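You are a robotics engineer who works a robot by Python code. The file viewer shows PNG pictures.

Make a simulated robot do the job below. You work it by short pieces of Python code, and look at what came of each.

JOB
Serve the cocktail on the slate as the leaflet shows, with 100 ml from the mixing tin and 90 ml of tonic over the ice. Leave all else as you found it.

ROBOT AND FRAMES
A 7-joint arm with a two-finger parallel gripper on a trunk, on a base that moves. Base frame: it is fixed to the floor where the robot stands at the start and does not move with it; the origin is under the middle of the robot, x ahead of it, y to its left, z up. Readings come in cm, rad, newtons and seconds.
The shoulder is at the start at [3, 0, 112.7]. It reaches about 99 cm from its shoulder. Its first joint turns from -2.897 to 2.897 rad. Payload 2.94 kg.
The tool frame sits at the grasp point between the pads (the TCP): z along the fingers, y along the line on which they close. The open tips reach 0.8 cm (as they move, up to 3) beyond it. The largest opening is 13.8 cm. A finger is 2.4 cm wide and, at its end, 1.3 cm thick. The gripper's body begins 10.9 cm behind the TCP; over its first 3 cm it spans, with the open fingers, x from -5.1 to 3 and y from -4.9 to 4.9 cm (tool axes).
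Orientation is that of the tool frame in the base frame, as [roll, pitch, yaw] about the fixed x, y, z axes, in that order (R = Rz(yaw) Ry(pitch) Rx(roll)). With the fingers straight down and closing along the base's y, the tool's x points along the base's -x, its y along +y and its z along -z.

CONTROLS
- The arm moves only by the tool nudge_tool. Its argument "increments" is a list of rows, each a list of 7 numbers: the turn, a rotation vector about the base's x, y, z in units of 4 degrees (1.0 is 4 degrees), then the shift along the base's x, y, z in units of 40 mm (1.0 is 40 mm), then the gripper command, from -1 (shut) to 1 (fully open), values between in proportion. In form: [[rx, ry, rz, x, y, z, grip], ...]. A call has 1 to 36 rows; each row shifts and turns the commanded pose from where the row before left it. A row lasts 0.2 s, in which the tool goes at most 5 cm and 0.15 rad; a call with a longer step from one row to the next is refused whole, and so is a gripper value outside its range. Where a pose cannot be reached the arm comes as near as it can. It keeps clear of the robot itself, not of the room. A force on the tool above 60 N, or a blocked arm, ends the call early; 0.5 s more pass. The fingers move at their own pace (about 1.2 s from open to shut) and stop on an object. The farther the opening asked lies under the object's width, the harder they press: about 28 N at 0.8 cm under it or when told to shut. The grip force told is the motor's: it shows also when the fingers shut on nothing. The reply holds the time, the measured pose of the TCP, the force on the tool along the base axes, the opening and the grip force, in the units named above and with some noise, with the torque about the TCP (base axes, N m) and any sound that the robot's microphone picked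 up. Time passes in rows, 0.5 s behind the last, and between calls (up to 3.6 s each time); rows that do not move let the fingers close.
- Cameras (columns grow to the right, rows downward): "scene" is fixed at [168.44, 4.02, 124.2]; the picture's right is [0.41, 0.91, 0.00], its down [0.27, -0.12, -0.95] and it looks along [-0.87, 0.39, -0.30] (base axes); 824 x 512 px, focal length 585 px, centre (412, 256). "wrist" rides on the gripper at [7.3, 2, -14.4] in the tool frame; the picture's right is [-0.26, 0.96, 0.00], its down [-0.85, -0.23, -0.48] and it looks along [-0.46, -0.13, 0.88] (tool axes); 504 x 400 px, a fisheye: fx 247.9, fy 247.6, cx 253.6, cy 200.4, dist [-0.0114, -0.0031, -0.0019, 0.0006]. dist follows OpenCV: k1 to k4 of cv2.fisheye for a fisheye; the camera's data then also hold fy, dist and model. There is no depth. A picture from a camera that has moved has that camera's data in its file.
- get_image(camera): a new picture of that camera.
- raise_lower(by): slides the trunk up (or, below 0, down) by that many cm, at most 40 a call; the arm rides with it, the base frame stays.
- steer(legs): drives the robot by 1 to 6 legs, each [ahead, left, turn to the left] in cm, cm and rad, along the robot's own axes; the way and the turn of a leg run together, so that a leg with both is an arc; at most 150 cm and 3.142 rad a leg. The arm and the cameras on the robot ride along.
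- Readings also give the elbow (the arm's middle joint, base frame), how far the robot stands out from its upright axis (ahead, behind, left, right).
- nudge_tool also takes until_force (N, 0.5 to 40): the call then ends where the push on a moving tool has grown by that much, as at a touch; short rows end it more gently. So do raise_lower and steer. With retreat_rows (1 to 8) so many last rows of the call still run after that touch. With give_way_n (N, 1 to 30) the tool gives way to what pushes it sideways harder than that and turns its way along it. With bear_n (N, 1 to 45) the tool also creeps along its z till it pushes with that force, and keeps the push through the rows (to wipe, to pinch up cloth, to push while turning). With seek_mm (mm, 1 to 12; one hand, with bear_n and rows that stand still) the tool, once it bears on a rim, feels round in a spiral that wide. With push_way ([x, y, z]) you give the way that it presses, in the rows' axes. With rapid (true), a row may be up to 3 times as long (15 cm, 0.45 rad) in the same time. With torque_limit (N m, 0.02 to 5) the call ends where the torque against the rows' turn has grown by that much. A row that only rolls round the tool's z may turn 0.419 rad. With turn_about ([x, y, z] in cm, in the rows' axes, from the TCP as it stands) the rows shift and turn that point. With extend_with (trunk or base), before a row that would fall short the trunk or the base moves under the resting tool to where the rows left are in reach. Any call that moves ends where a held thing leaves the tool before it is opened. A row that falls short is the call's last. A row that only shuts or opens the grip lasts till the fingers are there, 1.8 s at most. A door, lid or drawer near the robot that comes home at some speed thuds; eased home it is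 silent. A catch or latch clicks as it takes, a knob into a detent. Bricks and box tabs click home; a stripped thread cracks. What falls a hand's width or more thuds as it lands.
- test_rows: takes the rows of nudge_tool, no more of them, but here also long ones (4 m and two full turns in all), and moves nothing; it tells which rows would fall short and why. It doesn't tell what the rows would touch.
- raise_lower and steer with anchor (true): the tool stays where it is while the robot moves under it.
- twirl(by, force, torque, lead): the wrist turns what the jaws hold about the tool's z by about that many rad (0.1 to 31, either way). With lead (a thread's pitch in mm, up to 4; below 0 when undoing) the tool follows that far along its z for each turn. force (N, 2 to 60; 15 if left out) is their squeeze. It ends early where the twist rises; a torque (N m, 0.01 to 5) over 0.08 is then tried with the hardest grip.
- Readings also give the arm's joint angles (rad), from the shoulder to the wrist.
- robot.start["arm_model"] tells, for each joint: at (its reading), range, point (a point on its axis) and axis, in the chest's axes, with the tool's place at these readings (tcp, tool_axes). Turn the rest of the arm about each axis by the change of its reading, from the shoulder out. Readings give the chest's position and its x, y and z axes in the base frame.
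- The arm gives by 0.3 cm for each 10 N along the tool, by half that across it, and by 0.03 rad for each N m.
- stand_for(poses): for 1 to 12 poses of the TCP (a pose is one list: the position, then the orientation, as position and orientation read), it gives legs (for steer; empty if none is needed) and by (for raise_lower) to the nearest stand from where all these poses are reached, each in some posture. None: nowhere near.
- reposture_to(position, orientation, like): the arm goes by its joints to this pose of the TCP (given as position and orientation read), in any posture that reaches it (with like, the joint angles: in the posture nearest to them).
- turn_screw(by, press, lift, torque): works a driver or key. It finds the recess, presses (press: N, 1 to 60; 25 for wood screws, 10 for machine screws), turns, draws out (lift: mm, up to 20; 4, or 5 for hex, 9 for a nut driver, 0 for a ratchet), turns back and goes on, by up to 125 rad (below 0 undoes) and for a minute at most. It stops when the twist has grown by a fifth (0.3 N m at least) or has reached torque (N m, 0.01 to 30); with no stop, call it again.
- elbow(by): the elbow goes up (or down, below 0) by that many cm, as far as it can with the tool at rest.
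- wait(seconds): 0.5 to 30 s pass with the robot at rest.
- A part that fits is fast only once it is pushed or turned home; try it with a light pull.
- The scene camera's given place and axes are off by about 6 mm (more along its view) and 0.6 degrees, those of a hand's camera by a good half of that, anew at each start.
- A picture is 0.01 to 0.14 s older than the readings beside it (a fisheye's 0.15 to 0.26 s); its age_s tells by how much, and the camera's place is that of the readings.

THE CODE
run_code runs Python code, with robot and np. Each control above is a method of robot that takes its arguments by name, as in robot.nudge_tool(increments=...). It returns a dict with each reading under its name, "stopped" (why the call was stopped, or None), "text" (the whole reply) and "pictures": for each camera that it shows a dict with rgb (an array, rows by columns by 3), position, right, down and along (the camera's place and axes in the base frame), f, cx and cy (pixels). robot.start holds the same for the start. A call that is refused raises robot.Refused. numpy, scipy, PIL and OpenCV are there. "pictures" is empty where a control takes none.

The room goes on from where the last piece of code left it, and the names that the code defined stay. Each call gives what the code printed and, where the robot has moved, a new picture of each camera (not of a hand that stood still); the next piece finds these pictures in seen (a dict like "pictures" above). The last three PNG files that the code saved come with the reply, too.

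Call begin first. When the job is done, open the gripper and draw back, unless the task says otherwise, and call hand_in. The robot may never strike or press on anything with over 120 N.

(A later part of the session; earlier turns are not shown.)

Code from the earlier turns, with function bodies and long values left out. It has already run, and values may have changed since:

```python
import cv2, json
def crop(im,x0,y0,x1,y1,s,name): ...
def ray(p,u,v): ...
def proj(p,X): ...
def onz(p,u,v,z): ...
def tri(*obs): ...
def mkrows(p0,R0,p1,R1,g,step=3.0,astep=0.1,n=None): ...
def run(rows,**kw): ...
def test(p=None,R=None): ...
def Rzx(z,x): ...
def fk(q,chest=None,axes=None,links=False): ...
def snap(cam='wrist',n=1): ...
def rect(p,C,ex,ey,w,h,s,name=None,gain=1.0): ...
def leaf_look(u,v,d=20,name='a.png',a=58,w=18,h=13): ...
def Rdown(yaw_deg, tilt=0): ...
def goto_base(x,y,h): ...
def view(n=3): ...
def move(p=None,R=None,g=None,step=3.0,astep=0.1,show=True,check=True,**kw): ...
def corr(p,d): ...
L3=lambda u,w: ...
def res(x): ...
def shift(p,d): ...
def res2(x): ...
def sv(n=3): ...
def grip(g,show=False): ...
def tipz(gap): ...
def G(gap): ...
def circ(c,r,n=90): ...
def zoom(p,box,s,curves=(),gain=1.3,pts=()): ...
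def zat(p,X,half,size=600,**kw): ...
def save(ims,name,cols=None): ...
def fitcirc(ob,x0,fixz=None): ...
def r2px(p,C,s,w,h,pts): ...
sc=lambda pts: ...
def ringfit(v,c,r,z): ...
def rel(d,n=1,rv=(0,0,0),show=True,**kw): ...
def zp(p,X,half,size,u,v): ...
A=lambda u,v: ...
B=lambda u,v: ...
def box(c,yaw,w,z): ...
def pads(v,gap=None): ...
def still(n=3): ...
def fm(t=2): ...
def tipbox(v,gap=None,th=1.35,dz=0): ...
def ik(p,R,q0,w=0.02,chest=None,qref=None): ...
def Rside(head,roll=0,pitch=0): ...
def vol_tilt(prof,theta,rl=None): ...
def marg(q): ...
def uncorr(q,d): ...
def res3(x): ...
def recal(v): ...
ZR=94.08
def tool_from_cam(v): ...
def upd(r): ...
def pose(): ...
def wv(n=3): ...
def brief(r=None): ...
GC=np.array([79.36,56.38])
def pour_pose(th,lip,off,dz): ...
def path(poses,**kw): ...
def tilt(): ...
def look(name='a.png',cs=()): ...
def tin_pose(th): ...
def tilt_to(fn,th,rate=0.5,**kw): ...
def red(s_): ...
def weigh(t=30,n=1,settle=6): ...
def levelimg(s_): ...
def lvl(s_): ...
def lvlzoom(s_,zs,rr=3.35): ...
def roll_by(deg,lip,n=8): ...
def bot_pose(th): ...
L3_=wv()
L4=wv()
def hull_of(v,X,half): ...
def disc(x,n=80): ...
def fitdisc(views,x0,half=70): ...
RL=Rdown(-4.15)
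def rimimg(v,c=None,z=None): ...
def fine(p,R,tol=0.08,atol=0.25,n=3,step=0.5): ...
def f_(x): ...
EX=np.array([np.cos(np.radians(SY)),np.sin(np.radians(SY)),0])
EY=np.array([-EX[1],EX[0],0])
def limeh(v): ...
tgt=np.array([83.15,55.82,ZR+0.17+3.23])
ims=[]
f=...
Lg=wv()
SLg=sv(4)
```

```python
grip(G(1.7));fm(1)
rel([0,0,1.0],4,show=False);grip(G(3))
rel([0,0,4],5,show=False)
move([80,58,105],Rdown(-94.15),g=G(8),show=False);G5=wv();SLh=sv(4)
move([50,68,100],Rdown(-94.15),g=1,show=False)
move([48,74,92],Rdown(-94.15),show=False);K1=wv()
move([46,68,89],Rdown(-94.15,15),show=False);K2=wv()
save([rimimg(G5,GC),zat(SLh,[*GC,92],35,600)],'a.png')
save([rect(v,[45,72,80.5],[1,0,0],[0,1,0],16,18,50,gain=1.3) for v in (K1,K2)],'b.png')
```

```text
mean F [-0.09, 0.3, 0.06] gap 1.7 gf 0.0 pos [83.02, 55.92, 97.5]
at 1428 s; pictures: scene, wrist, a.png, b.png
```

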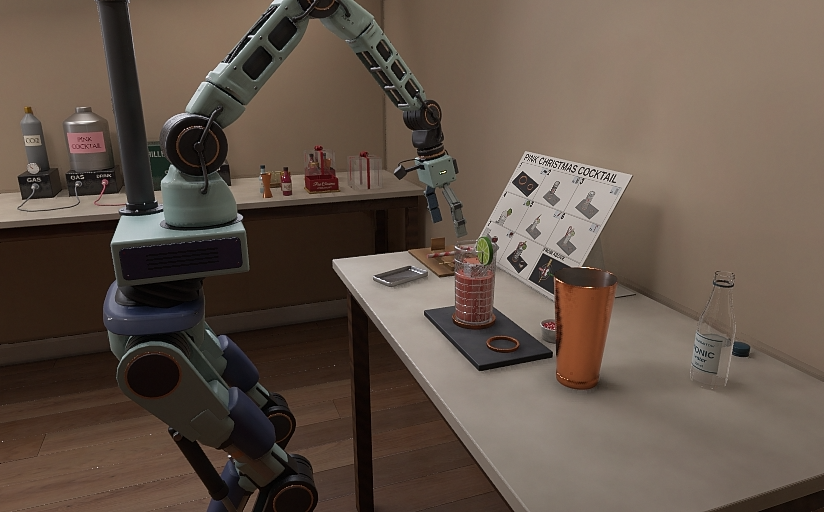

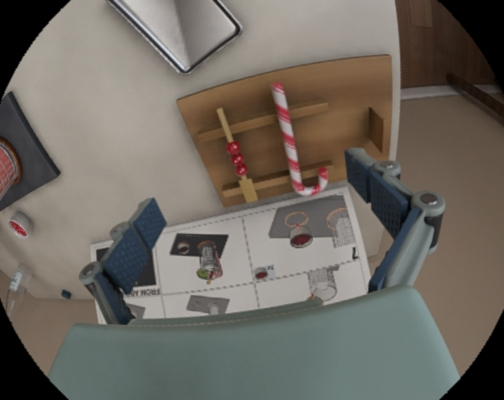

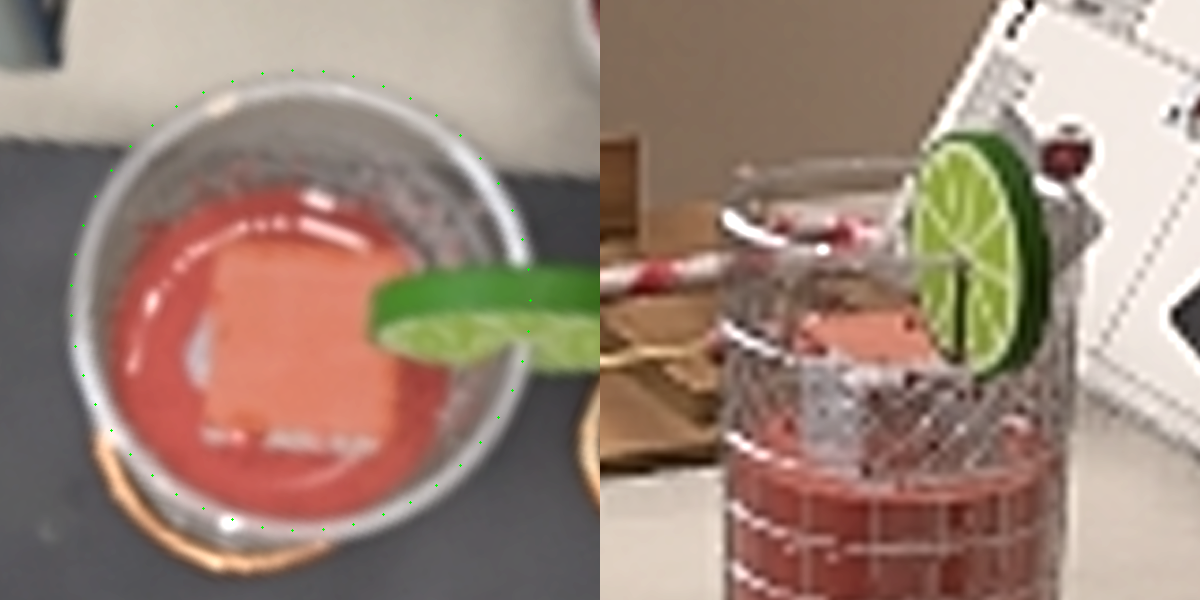

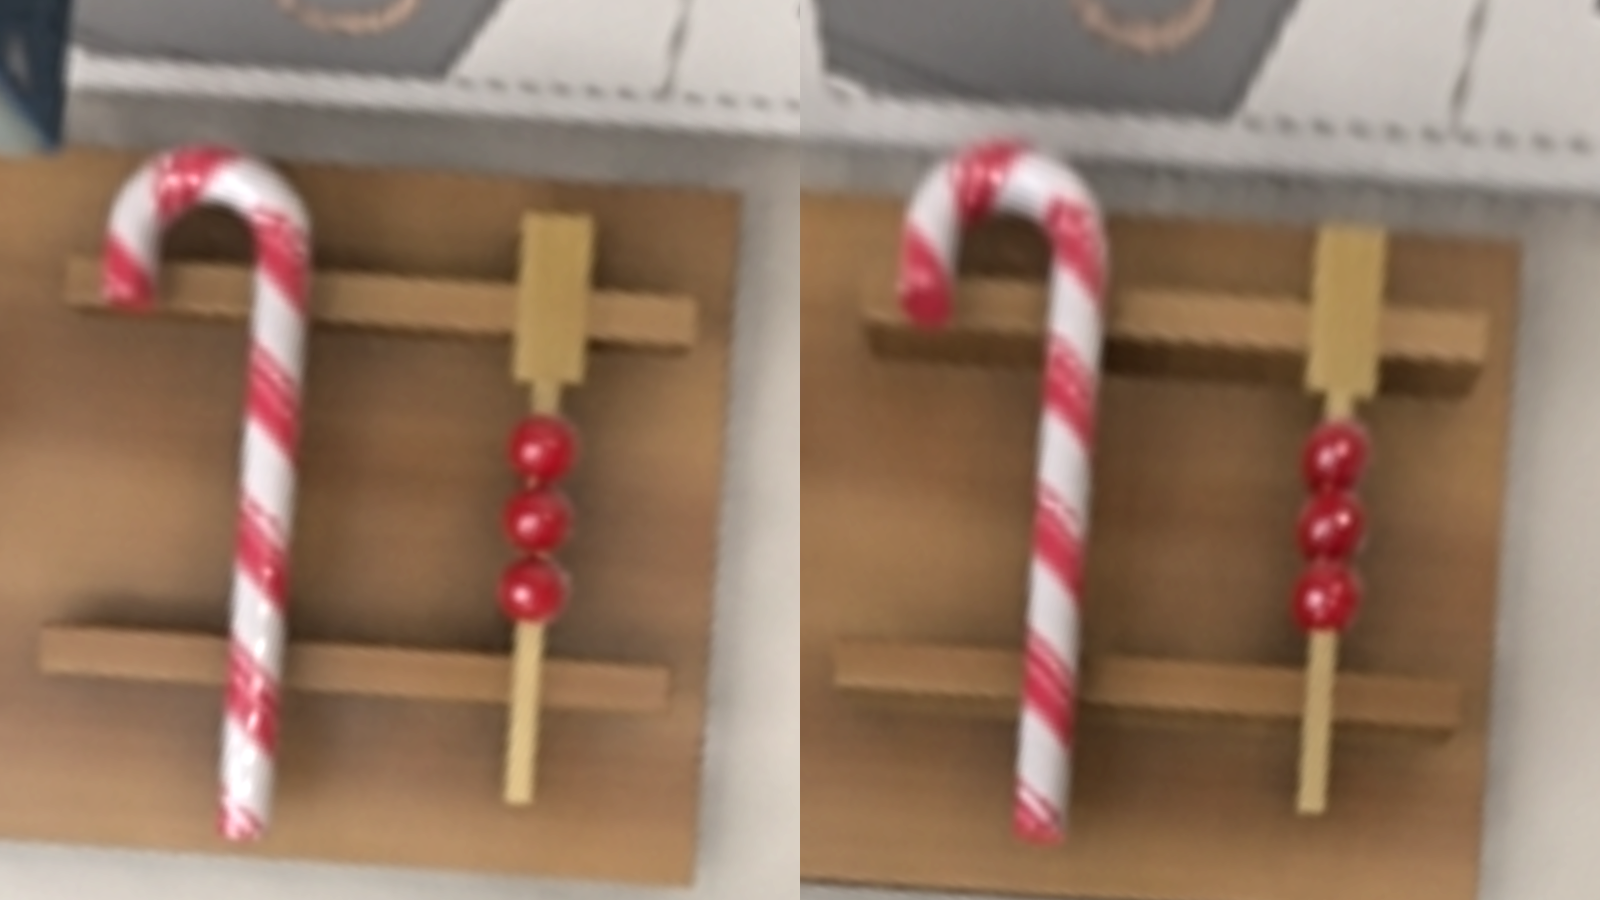

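```python
C_=[45,72,80.5]
def rp(v,u,w,C=C_,W=16,H=18,s=50): return (v,*proj(v,[C[0]-W/2+u/s,C[1]+H/2-w/s,C[2]])[0])
pairs={'padFL':((524,213),(519,229)),'padFR':((594,215),(587,231)),'padNL':((513,381),(508,394)),'padNR':((584,384),(578,397)),'tip':((518,802),(511,811)),'b1':((542,450),(538,455)),'b2':((537,522),(532,527)),'b3':((532,593),(526,598)),
'railFarR':((696,300),(688,313)),'railNearR':((670,668),(663,684)),'railNearL':((44,625),(37,642)),'boardFR':((742,195),(721,240)),'caneEnd':((243,838),(239,836)),'crown':((208,178),(205,176))}
for k,(a,b) in pairs.items(): print(k,tri(rp(K1,*a),rp(K2,*b)))
save([rect(v,C_,[1,0,0],[0,1,0],16,18,50,gain=1.3) for v in (L4,L3_)],'b.png')
```

```text
padFL (array([47.519, 76.967, 79.887]), [0.01, 0.01])
padFR (array([48.938, 76.935, 79.873]), [0.03, 0.03])
padNL (array([47.282, 73.51 , 79.966]), [0.02, 0.02])
padNR (array([48.726, 73.452, 79.96 ]), [0.02, 0.02])
tip (array([47.356, 64.93 , 80.026]), [0.04, 0.04])
b1 (array([47.837, 72.048, 80.274]), [0.03, 0.03])
b2 (array([47.728, 70.6  , 80.258]), [0.04, 0.04])
b3 (array([47.62 , 69.171, 80.241]), [0.04, 0.04])
railFarR (array([50.997, 75.17 , 79.964]), [0.04, 0.04])
railNearR (array([50.529, 67.656, 79.764]), [0.01, 0.01])
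railNearL (array([37.596, 68.543, 79.711]), [0.05, 0.05])
boardFR (array([52.229, 77.814, 78.665]), [0.07, 0.07])
caneEnd (array([41.825, 64.253, 80.556]), [0.04, 0.04])
crown (array([41.135, 77.43 , 80.542]), [0.03, 0.03])
at 1428 s; pictures: b.png
```

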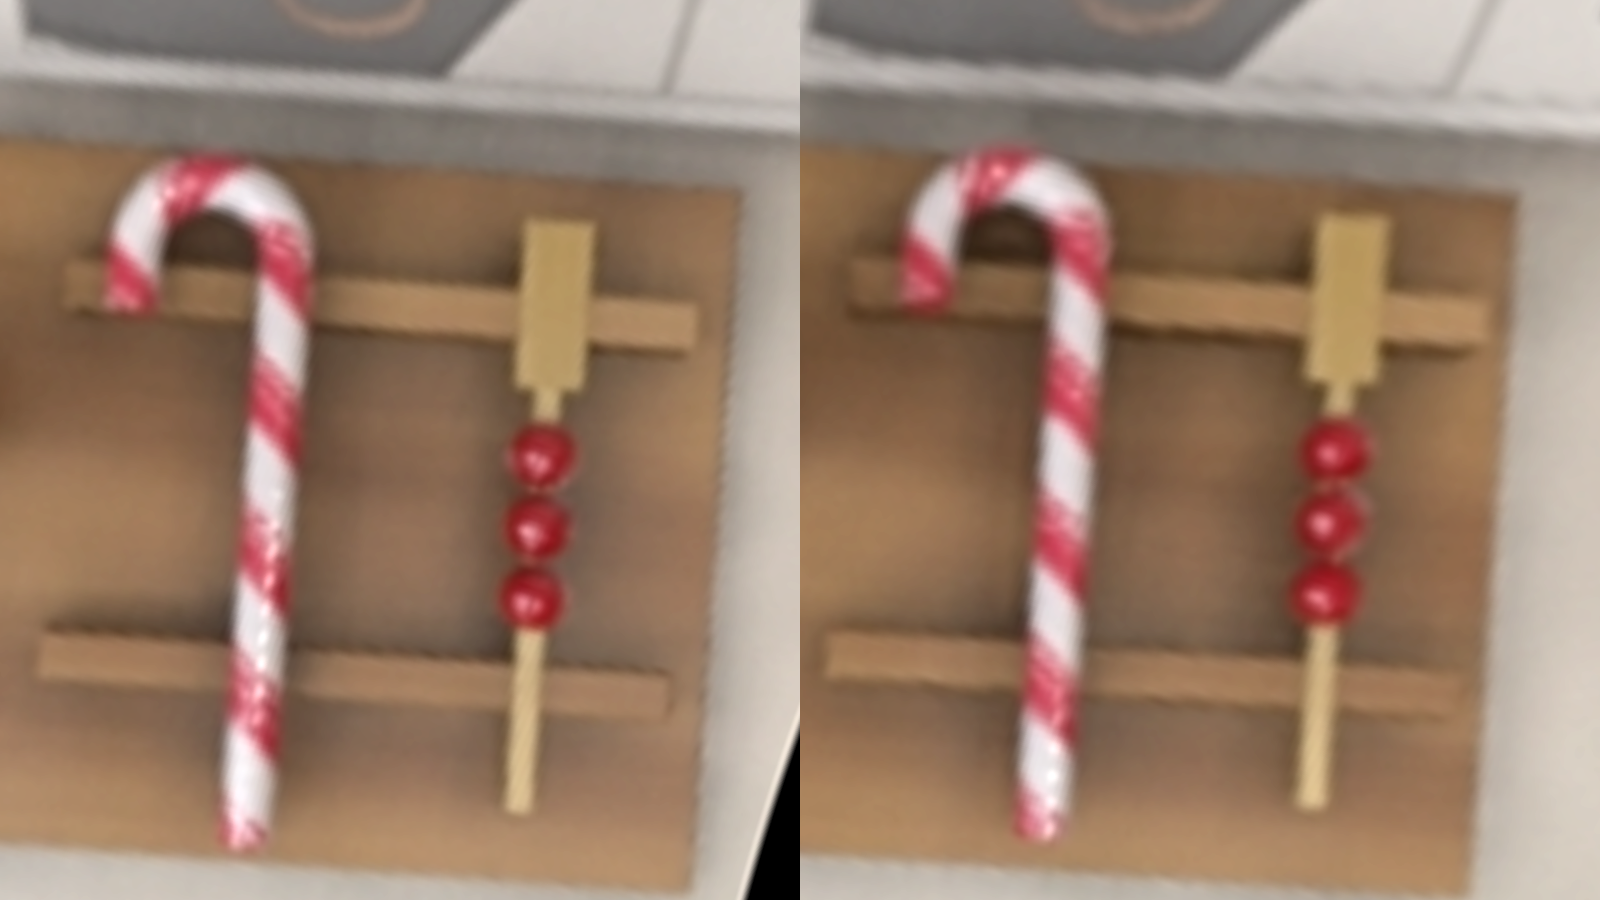

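```python
RK=Rdown(-94.15);PK=np.array([48.22,76.85,82.15])
move(PK+[0,-1,7],RK,g=G(3.2),step=2,show=False)
move(PK+[0,0,2.2],RK,step=0.8,show=False);fine(PK+[0,0,1.6],RK,0.1)
Ka=wv()
def pickm(mid,z=None):
    m=np.array(mid,float);k=[(0.71,2.9),(0.71,6.36),(-0.71,6.36),(-0.71,2.9),(0.71,2.9)]
    P=np.vstack([np.linspace(k[i],k[i+1],8) for i in range(4)]+[np.linspace((0,-5.68),(0,-2.2),8)])
    return m+P[:,:1]*EX+P[:,1:]*EY
KM=np.array([47.76,70.6,80.05])
save([zat(Ka,PK-[0,2,2],70,900,curves=[pickm(KM)]+pads(Ka)+[c-[0,0,1.6] for c in tipbox(Ka)])],'a.png')
```

```text
err [ 0.022 -0.058 -0.032] [-0.113  0.021 -0.15 ]
at 1434 s; pictures: scene, wrist, a.png
```

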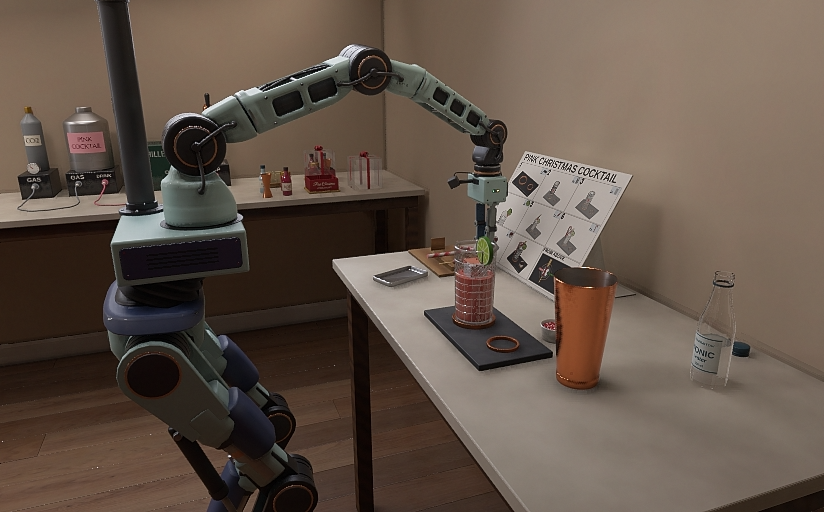

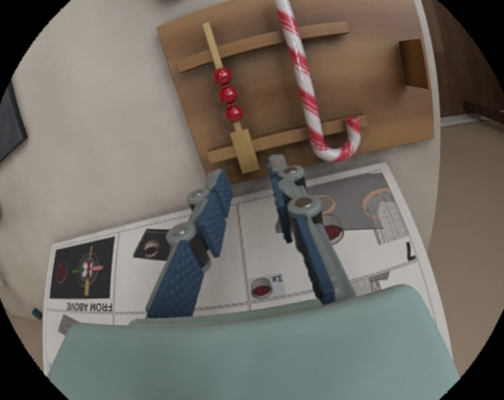

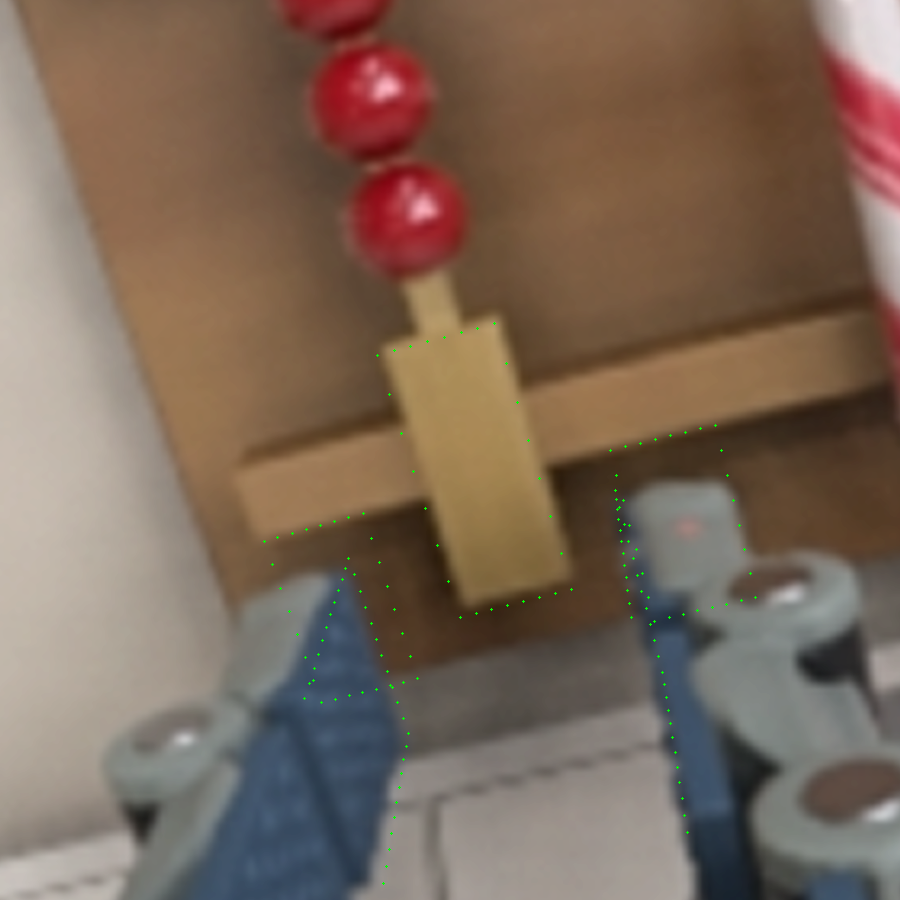

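```python
PK=PK+[-0.08,-0.03,0]
r=move(PK,RK,step=0.2,until_force=3);fm(2);print(pose()[0]-PK)
grip(G(2.1));r=grip(G(0.8));print(r['finger_gap'],r['gripper_force']);fm(2)
r=still(4);print(r['finger_gap'],r['gripper_force'])
Kb=wv();PK0,RK0=pose()
rel([0,0,0.6],3,show=False);Kc=wv(2)
rel([0,-0.5,3.4],10);Kd=wv()
save([zoom(v,(170,20,300,220),4.5) for v in (Kb,Kc,Kd)],'a.png')
```

```text
t 1435.5 pos [48.23 76.84 82.04] F [-1.6, 0.3, -0.9] T [-0.02, 0.01, -0.01] gap 3.22 gf 0.1 stopped None q [-0.054, 1.138, 0.141, 0.984, -0.152, 1.026, 0.215]
mean F [0.05, 0.18, 0.15] gap 3.22 gf 0.0 pos [48.22, 76.85, 82.08]
[ 0.085 -0.007 -0.086]
1.4 16.4
mean F [0.03, 0.01, 0.05] gap 1.4 gf 16.2 pos [48.22, 76.86, 82.08]
1.4 16.7
t 1446.5 pos [48.27 76.26 86.07] F [0.3, -0.4, 0.1] T [-0.01, -0.01, 0.04] gap 1.4 gf 16.3 stopped None q [-0.051, 1.054, 0.145, 1.03, -0.145, 1.065, 0.213]
at 1447 s; pictures: scene, wrist, a.png
```

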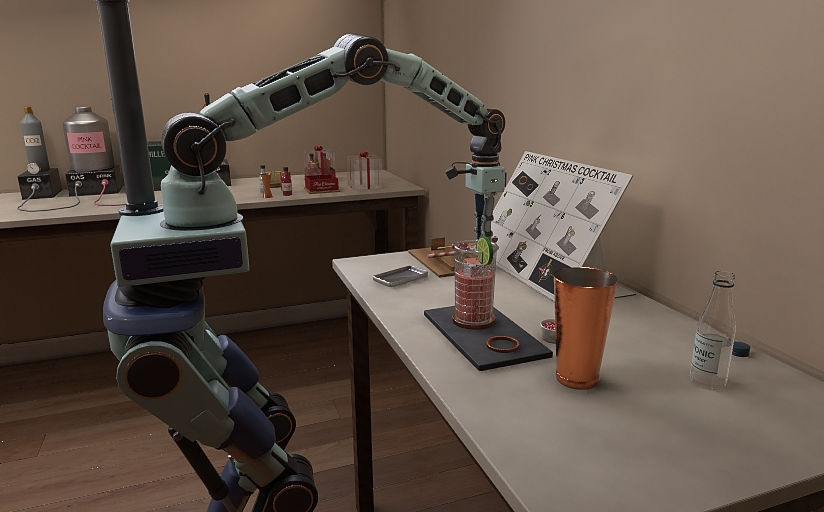

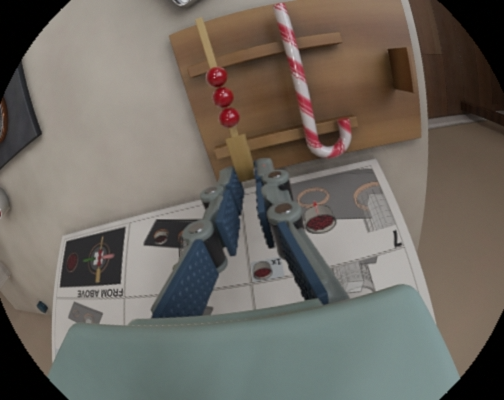

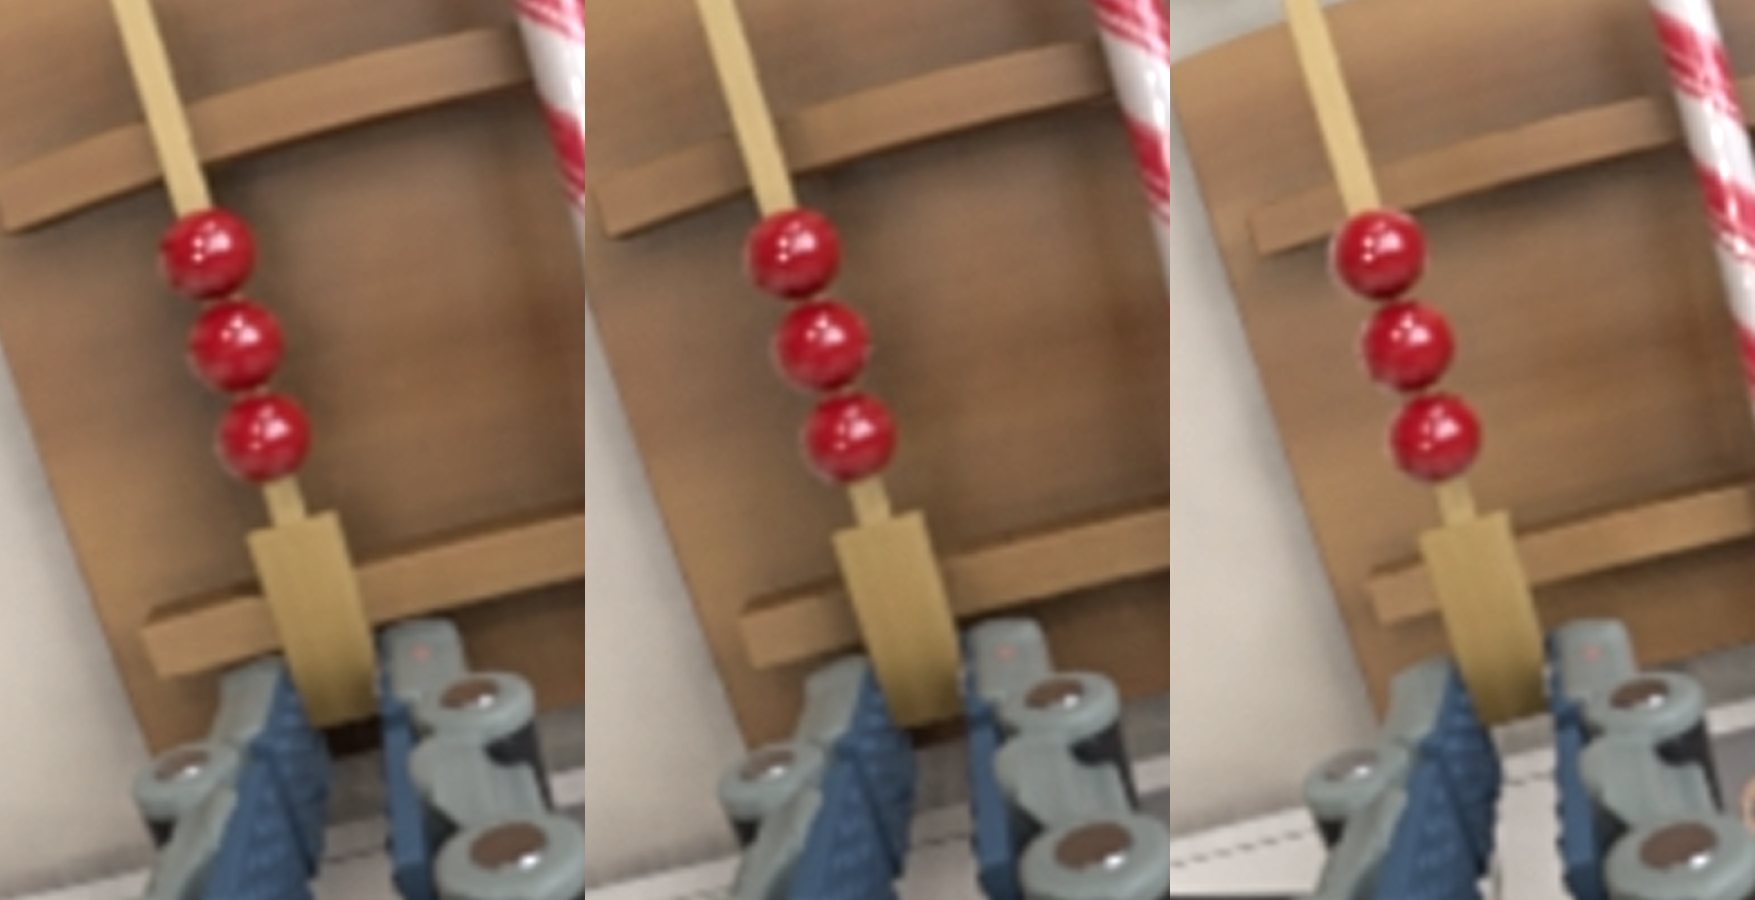

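```python
bm=onz(Kb,170+237/4.5,20+347/4.5,79.98);KT=RK0.inv().apply(bm-PK0);print(bm,KT)
GC3=np.array([79.33,56.3])
tk=np.array([*GC3,ZR+0.05+0.18])-EX*0.42-RK.apply(KT);print(tk)
move([50,70,100],RK,step=2,show=False)
move([70,63,102],RK,step=2.5,show=False)
move(tk+[0,0,5.5],RK,step=1.5,show=False)
move(tk+[0,0,1.2],RK,step=0.7,show=False);fine(tk+[0,0,1.0],RK,0.1)
Ke=wv();SK=sv(4);print(pose()[0])
o=rect(Ke,[*GC3,ZR],EX,EY,14,14,55,gain=1.3);cv2.circle(o,(385,385),int(3.83*55),(0,255,0),1)
o2=rect(Ke,[*GC3,ZR+1.2],EX,EY,14,14,55,gain=1.3);cv2.circle(o2,(385,385),int(3.83*55),(0,255,0),1);cv2.drawMarker(o2,(385,385),(0,255,0))
save([o,o2,zat(SK,[*GC,95],40,770)],'a.png',2)
```

```text
[47.861 70.608 79.98 ] [ 6.222 -0.056  2.067]
[79.305 62.54  96.377]
err [0.142 0.069 0.086] [-0.085 -0.236 -0.396]
[79.467 62.601 97.447]
at 1457 s; pictures: scene, wrist, a.png
```

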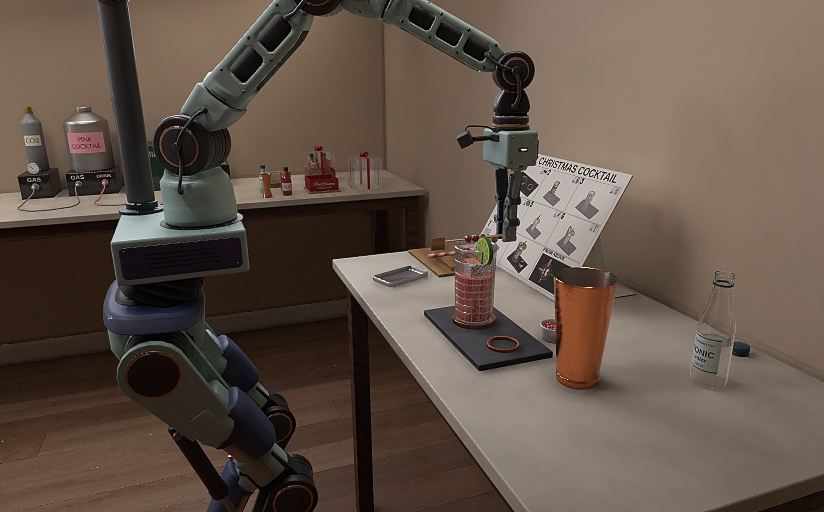

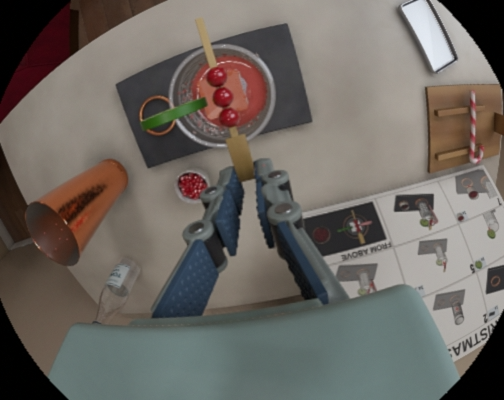

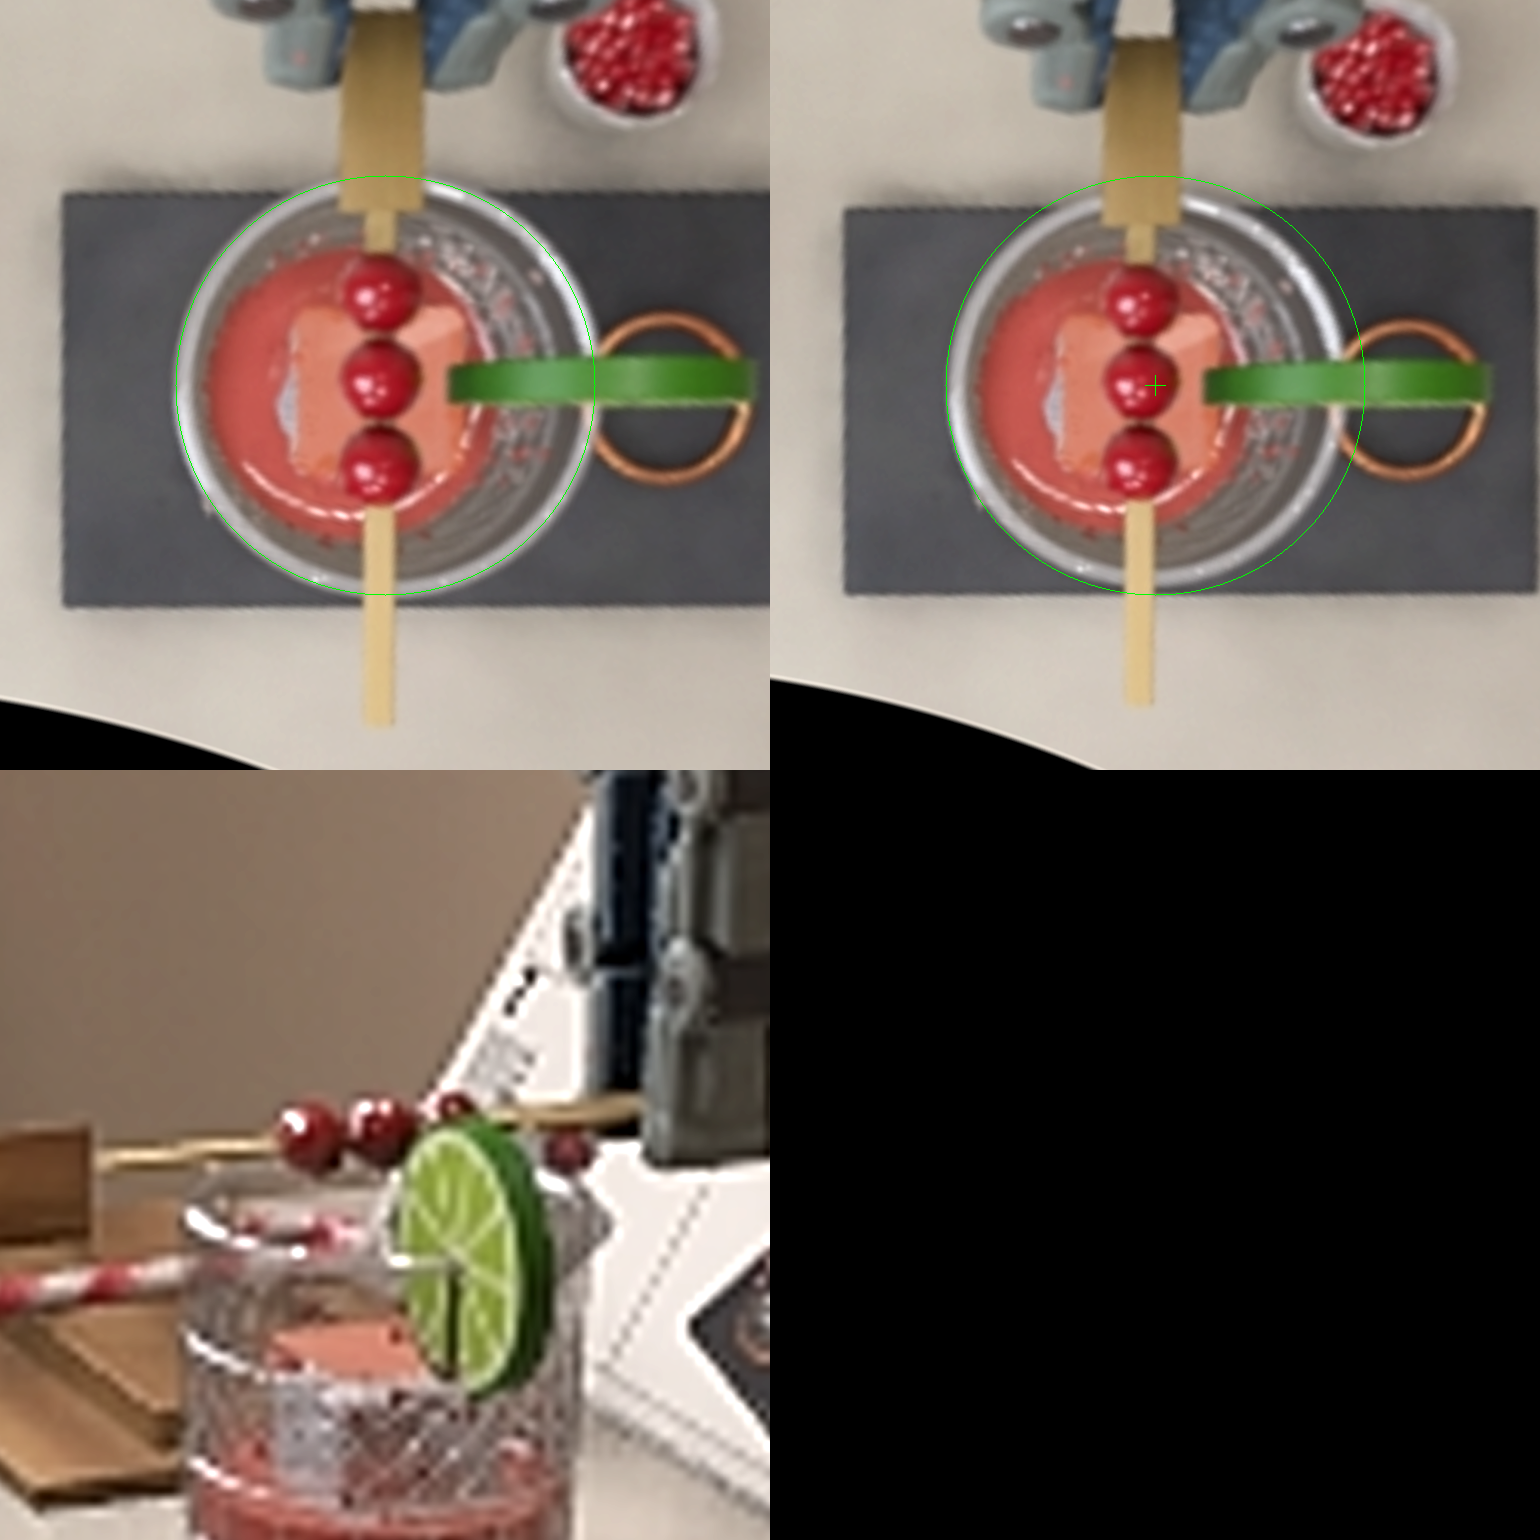

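```python
rel([-0.15,-0.08,-0.75],5,show=False);f=fm(3);print(pose()[0]-tk)
ims=[zat(sv(3),[*GC,94.5],32,600)]
for i in range(5):
    rel([0,0,-0.12],2,show=False);f=fm(3);print(pose()[0]-tk)
    if f[2]>0.35 or pose()[0][2]-tk[2]<-0.2: break
ims.append(zat(sv(3),[*GC,94.5],32,600));Kf=wv();ims.append(zoom(Kf,(170,20,300,220),3))
save(ims,'a.png')
```

```text
mean F [0.13, 0.06, -0.02] gap 1.4 gf 15.9 pos [79.14, 62.43, 96.61]
[-0.137 -0.09   0.293]
mean F [-0.16, 0.11, -0.01] gap 1.4 gf 16.5 pos [79.19, 62.39, 96.6]
[-0.109 -0.042  0.153]
mean F [0.1, 0.11, 0.01] gap 1.34 gf 16.5 pos [79.19, 62.41, 96.49]
[-0.184 -0.151  0.098]
mean F [0.14, 0.01, -0.05] gap 1.34 gf 16.7 pos [79.19, 62.36, 96.38]
[-0.185 -0.083  0.038]
mean F [-0.03, 0.06, 0.06] gap 1.34 gf 16.5 pos [79.18, 62.43, 96.34]
[-0.162 -0.133 -0.154]
mean F [0.29, 0.18, 2.39] gap 1.34 gf 16.1 pos [79.09, 62.41, 96.2]
[-0.125 -0.138 -0.145]
at 1479 s; pictures: scene, wrist, a.png
```

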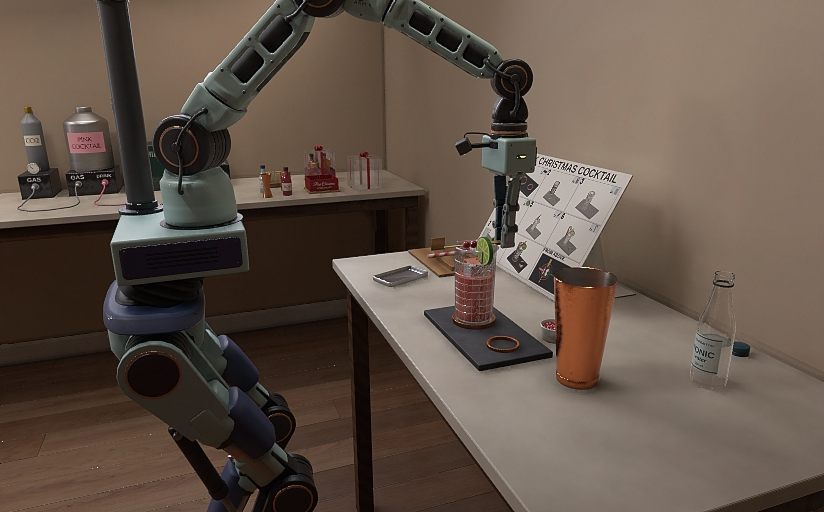

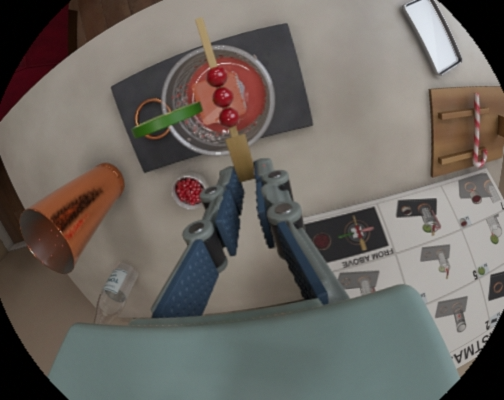

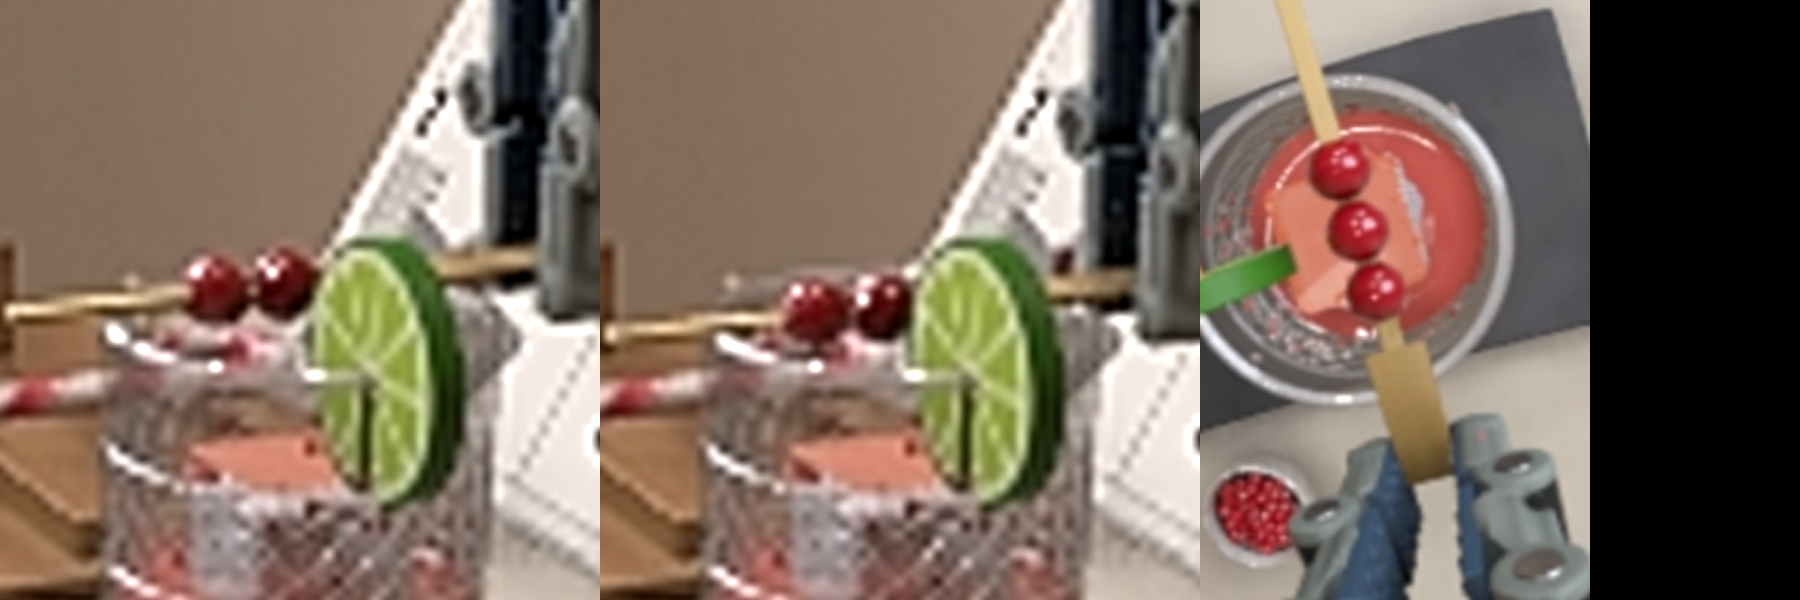

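```python
rel([0.08,0,0.1],2,show=False);f=fm(2)
if f[2]>0.6: rel([0,0,0.06],1,show=False);f=fm(2)
grip(G(2.3));fm(1)
rel([0,0.3,1.5],5,show=False);rel([0,0,4],4,show=False)
move([81,62.5,103],RK,g=G(8),show=False);Kg=wv();SK=sv(4)
o=rect(Kg,[*GC3,ZR],EX,EY,16,16,48,gain=1.3);cv2.circle(o,(384,384),int(3.83*48),(0,255,0),1)
save([o,zat(SK,[*GC,93],40,770)],'a.png')
```

```text
mean F [-0.01, -0.09, -0.06] gap 1.34 gf 16.5 pos [79.31, 62.35, 96.25]
mean F [0.0, -0.19, -0.06] gap 2.3 gf 0.1 pos [79.31, 62.35, 96.25]
at 1487 s; pictures: scene, wrist, a.png
```

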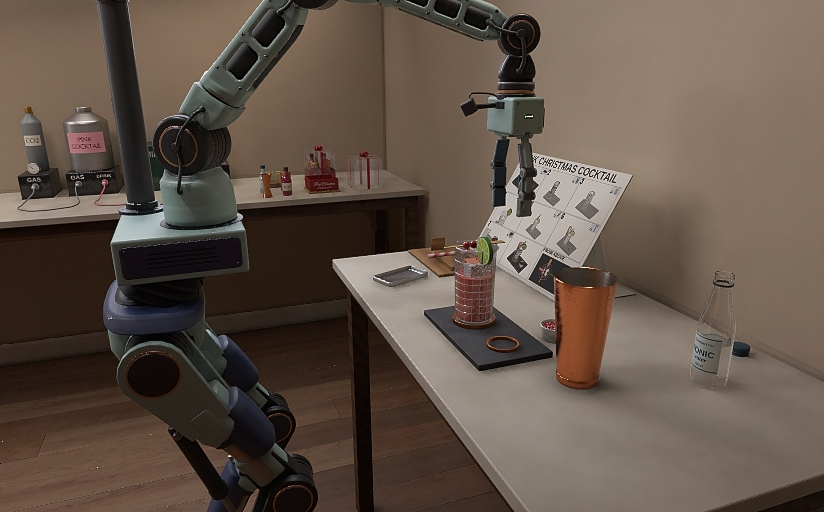

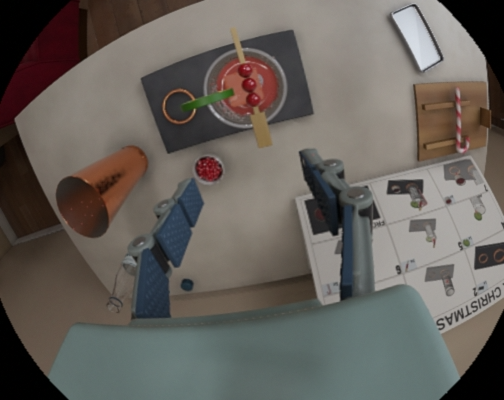

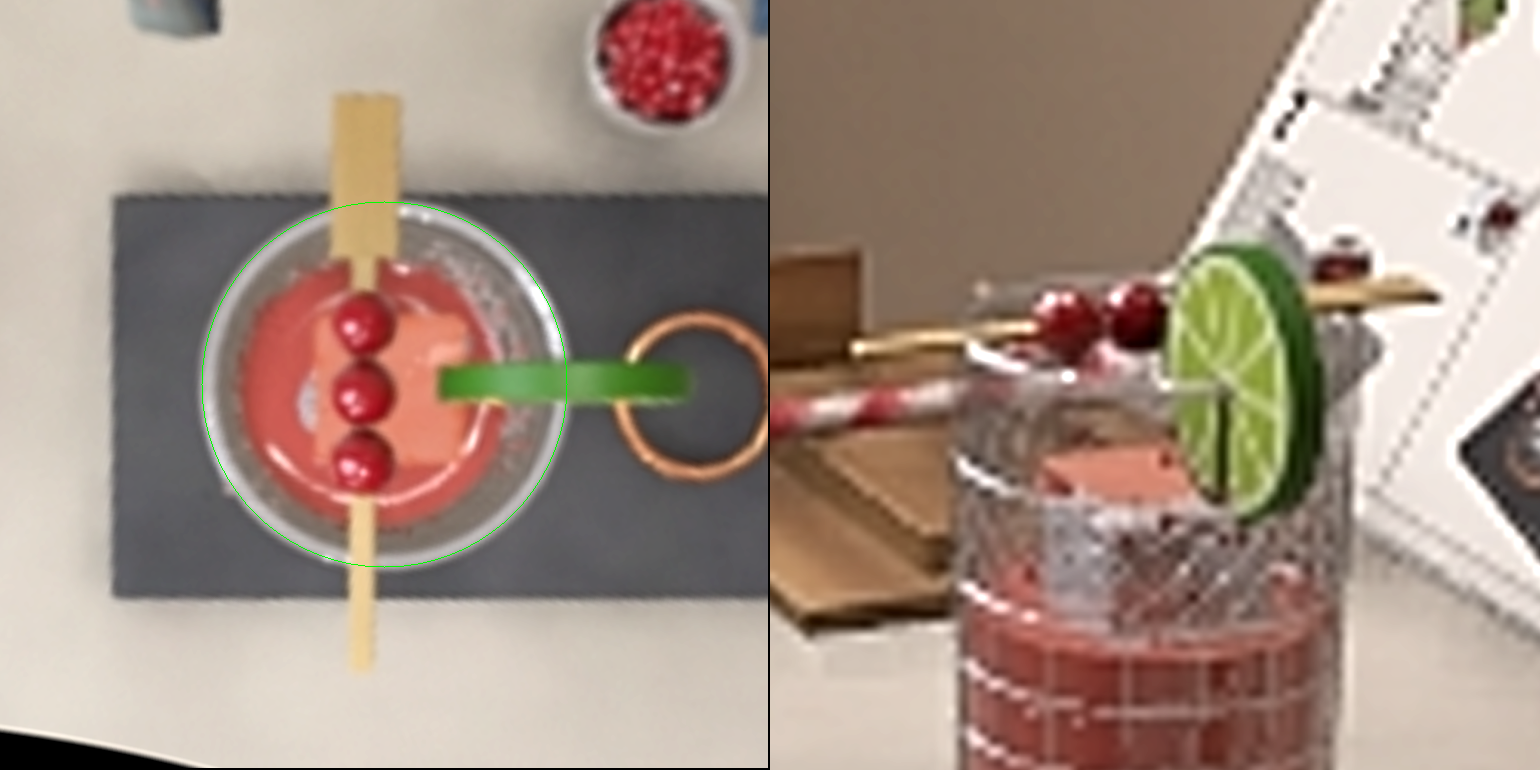

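```python
CO=np.array([41.16,75.96,80.3]);RC=Rdown(85.85);PC=CO+EX*1.52-EY*6.1;PC[2]=82.15;print(PC)
q,e,el=ik(PC,RC,[-0.1,1,0,1.1,0,1,-2.9]);print(q,e,el)
for ch in ([80,2,112],[80,2,102],[80,-2,102]):
    q0=[0.3,0.7,0,1.7,-1,-1,-2.3]
    for n,p,R in [('hi',[105,52,108],Rside(95)),('hang',[110.5,59.5,88],Rside(95)),('back',[111,51,88],Rside(95))]:
        q,e,el=ik(np.array(p),R,q0,chest=ch);print(ch,n,q.round(2),round(e,2),el.round(0),round(marg(q),2))
    for n,p,R,q0 in [('re',[110,61.5,96],Rdown(5),[.5,.8,0,1.1,0,1.2,-2.1]),('gl',[74,57,98],Rdown(-184),[0,.6,0,1.6,0,1.,1.7])]:
        q,e,el=ik(np.array(p),R,q0,chest=ch);print(ch,n,q.round(2),round(e,2),el.round(0),round(marg(q),2))
move([62,62,106],RK,g=G(3.2),show=False)
move([46,66,100],Rdown(-10),show=False)
test(PC+[0,0,10],RC)
```

```text
[42.235 69.766 82.15 ]
[-0.214  0.953  0.024  1.36  -0.027  0.828 -2.871] 0.0003029686210348952 [ 47.672  42.208 130.499]
[80, 2, 112] hi [ 0.66  0.56 -0.26  2.34 -1.   -1.55 -2.85] 0.0 [ 95.  21. 141.] 0.15
[80, 2, 112] hang [ 0.69  1.2  -0.16  1.82 -0.87 -1.6  -2.95] 0.0 [104.  30. 122.] 0.05
[80, 2, 112] back [ 0.65  1.23 -0.36  1.96 -0.89 -1.86 -2.95] 0.0 [104.  31. 121.] 0.05
[80, 2, 112] re [ 0.45  0.88  0.02  1.05 -0.02  1.21 -2.13] 0.0 [ 94.  31. 132.] 0.8
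[80, 2, 112] gl [-0.13  0.53  0.05  1.62 -0.03  1.    1.78] 0.0 [ 78.  26. 141.] 0.95
[80, 2, 102] hi [ 0.62  0.27 -0.29  2.33 -1.08 -1.36 -2.62] 0.0 [ 89.  14. 136.] 0.23
[80, 2, 102] hang [ 0.66  0.93 -0.19  1.97 -0.9  -1.54 -2.86] 0.0 [101.  28. 121.] 0.15
[80, 2, 102] back [ 0.79  0.9  -0.24  2.12 -1.05 -1.67 -2.94] 0.0 [103.  25. 122.] 0.07
[80, 2, 102] re [ 0.45  0.82  0.02  0.87 -0.02  1.45 -2.14] 0.0 [ 94.  30. 124.] 0.55
[80, 2, 102] gl [-0.13  0.43  0.06  1.47 -0.02  1.24  1.78] 0.0 [ 79.  23. 133.] 0.77
[80, -2, 102] hi [ 0.57  0.31 -0.25  2.25 -1.   -1.3  -2.61] 0.0 [ 89.  12. 135.] 0.31
[80, -2, 102] hang [ 0.62  0.96 -0.17  1.88 -0.85 -1.46 -2.82] 0.0 [100.  25. 120.] 0.18
[80, -2, 102] back [ 0.73  0.92 -0.21  2.05 -0.98 -1.61 -2.89] 0.0 [102.  22. 121.] 0.11
[80, -2, 102] re [ 0.41  1.04  0.01  0.45 -0.01  1.64 -2.11] 0.0 [ 95.  30. 117.] 0.36
[80, -2, 102] gl [-0.13  0.55  0.04  1.29 -0.02  1.31  1.77] 0.0 [ 78.  23. 131.] 0.7
every row is in reach
at 1492 s; pictures: scene, wrist
```

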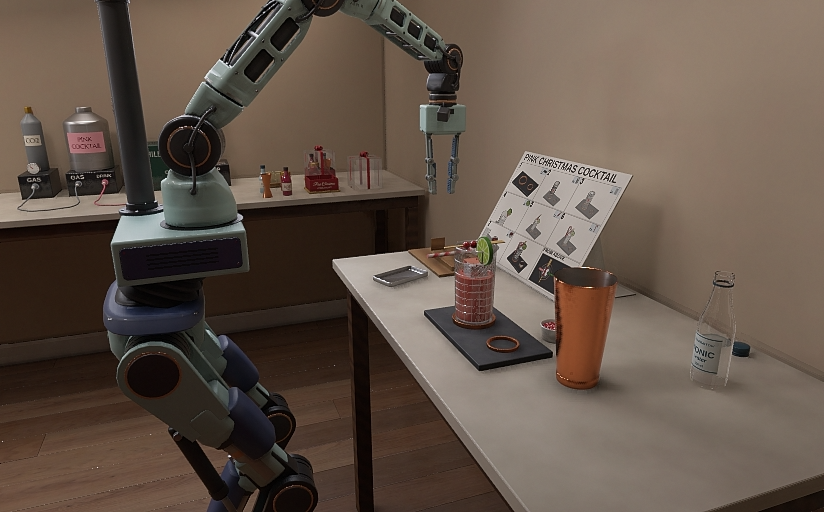

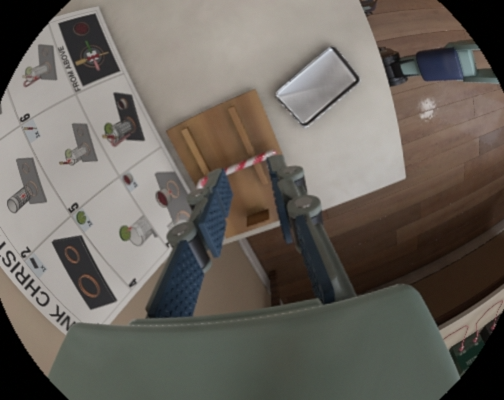

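```python
move(PC+[0,0,10],RC,show=True)
move(PC+[0,0,2.4],RC,step=1,show=False);fine(PC+[0,0,2.0],RC,0.1)
Ca=wv()
a_=np.linspace(0,np.pi,16)
CANE=np.vstack([np.c_[np.full(24,-1.52),np.linspace(-11.75,0,24)],np.c_[-1.52*np.cos(a_),1.52*np.sin(a_)],np.c_[np.full(3,1.52),np.linspace(0,-1,3)]])  # (c,h)
def canem(O,c,h): return np.array(O)+CANE[:,:1]*c+CANE[:,1:]*h
save([zoom(Ca,(130,30,370,290),3.5,[canem(CO,-EX,EY)]+[c-[0,0,2.0] for c in tipbox(Ca)])],'a.png')
```

```text
t 1496.1 pos [42.33 70.28 92.32] F [0.0, 0.3, -0.2] T [0.03, 0.03, -0.05] gap 3.2 gf 0.1 stopped None q [0.204, 0.944, 0.768, 1.309, -0.661, 1.15, -2.498]
err [ 0.04   0.052 -0.051] [-0.462 -0.032 -0.037]
at 1500 s; pictures: scene, wrist, a.png
```

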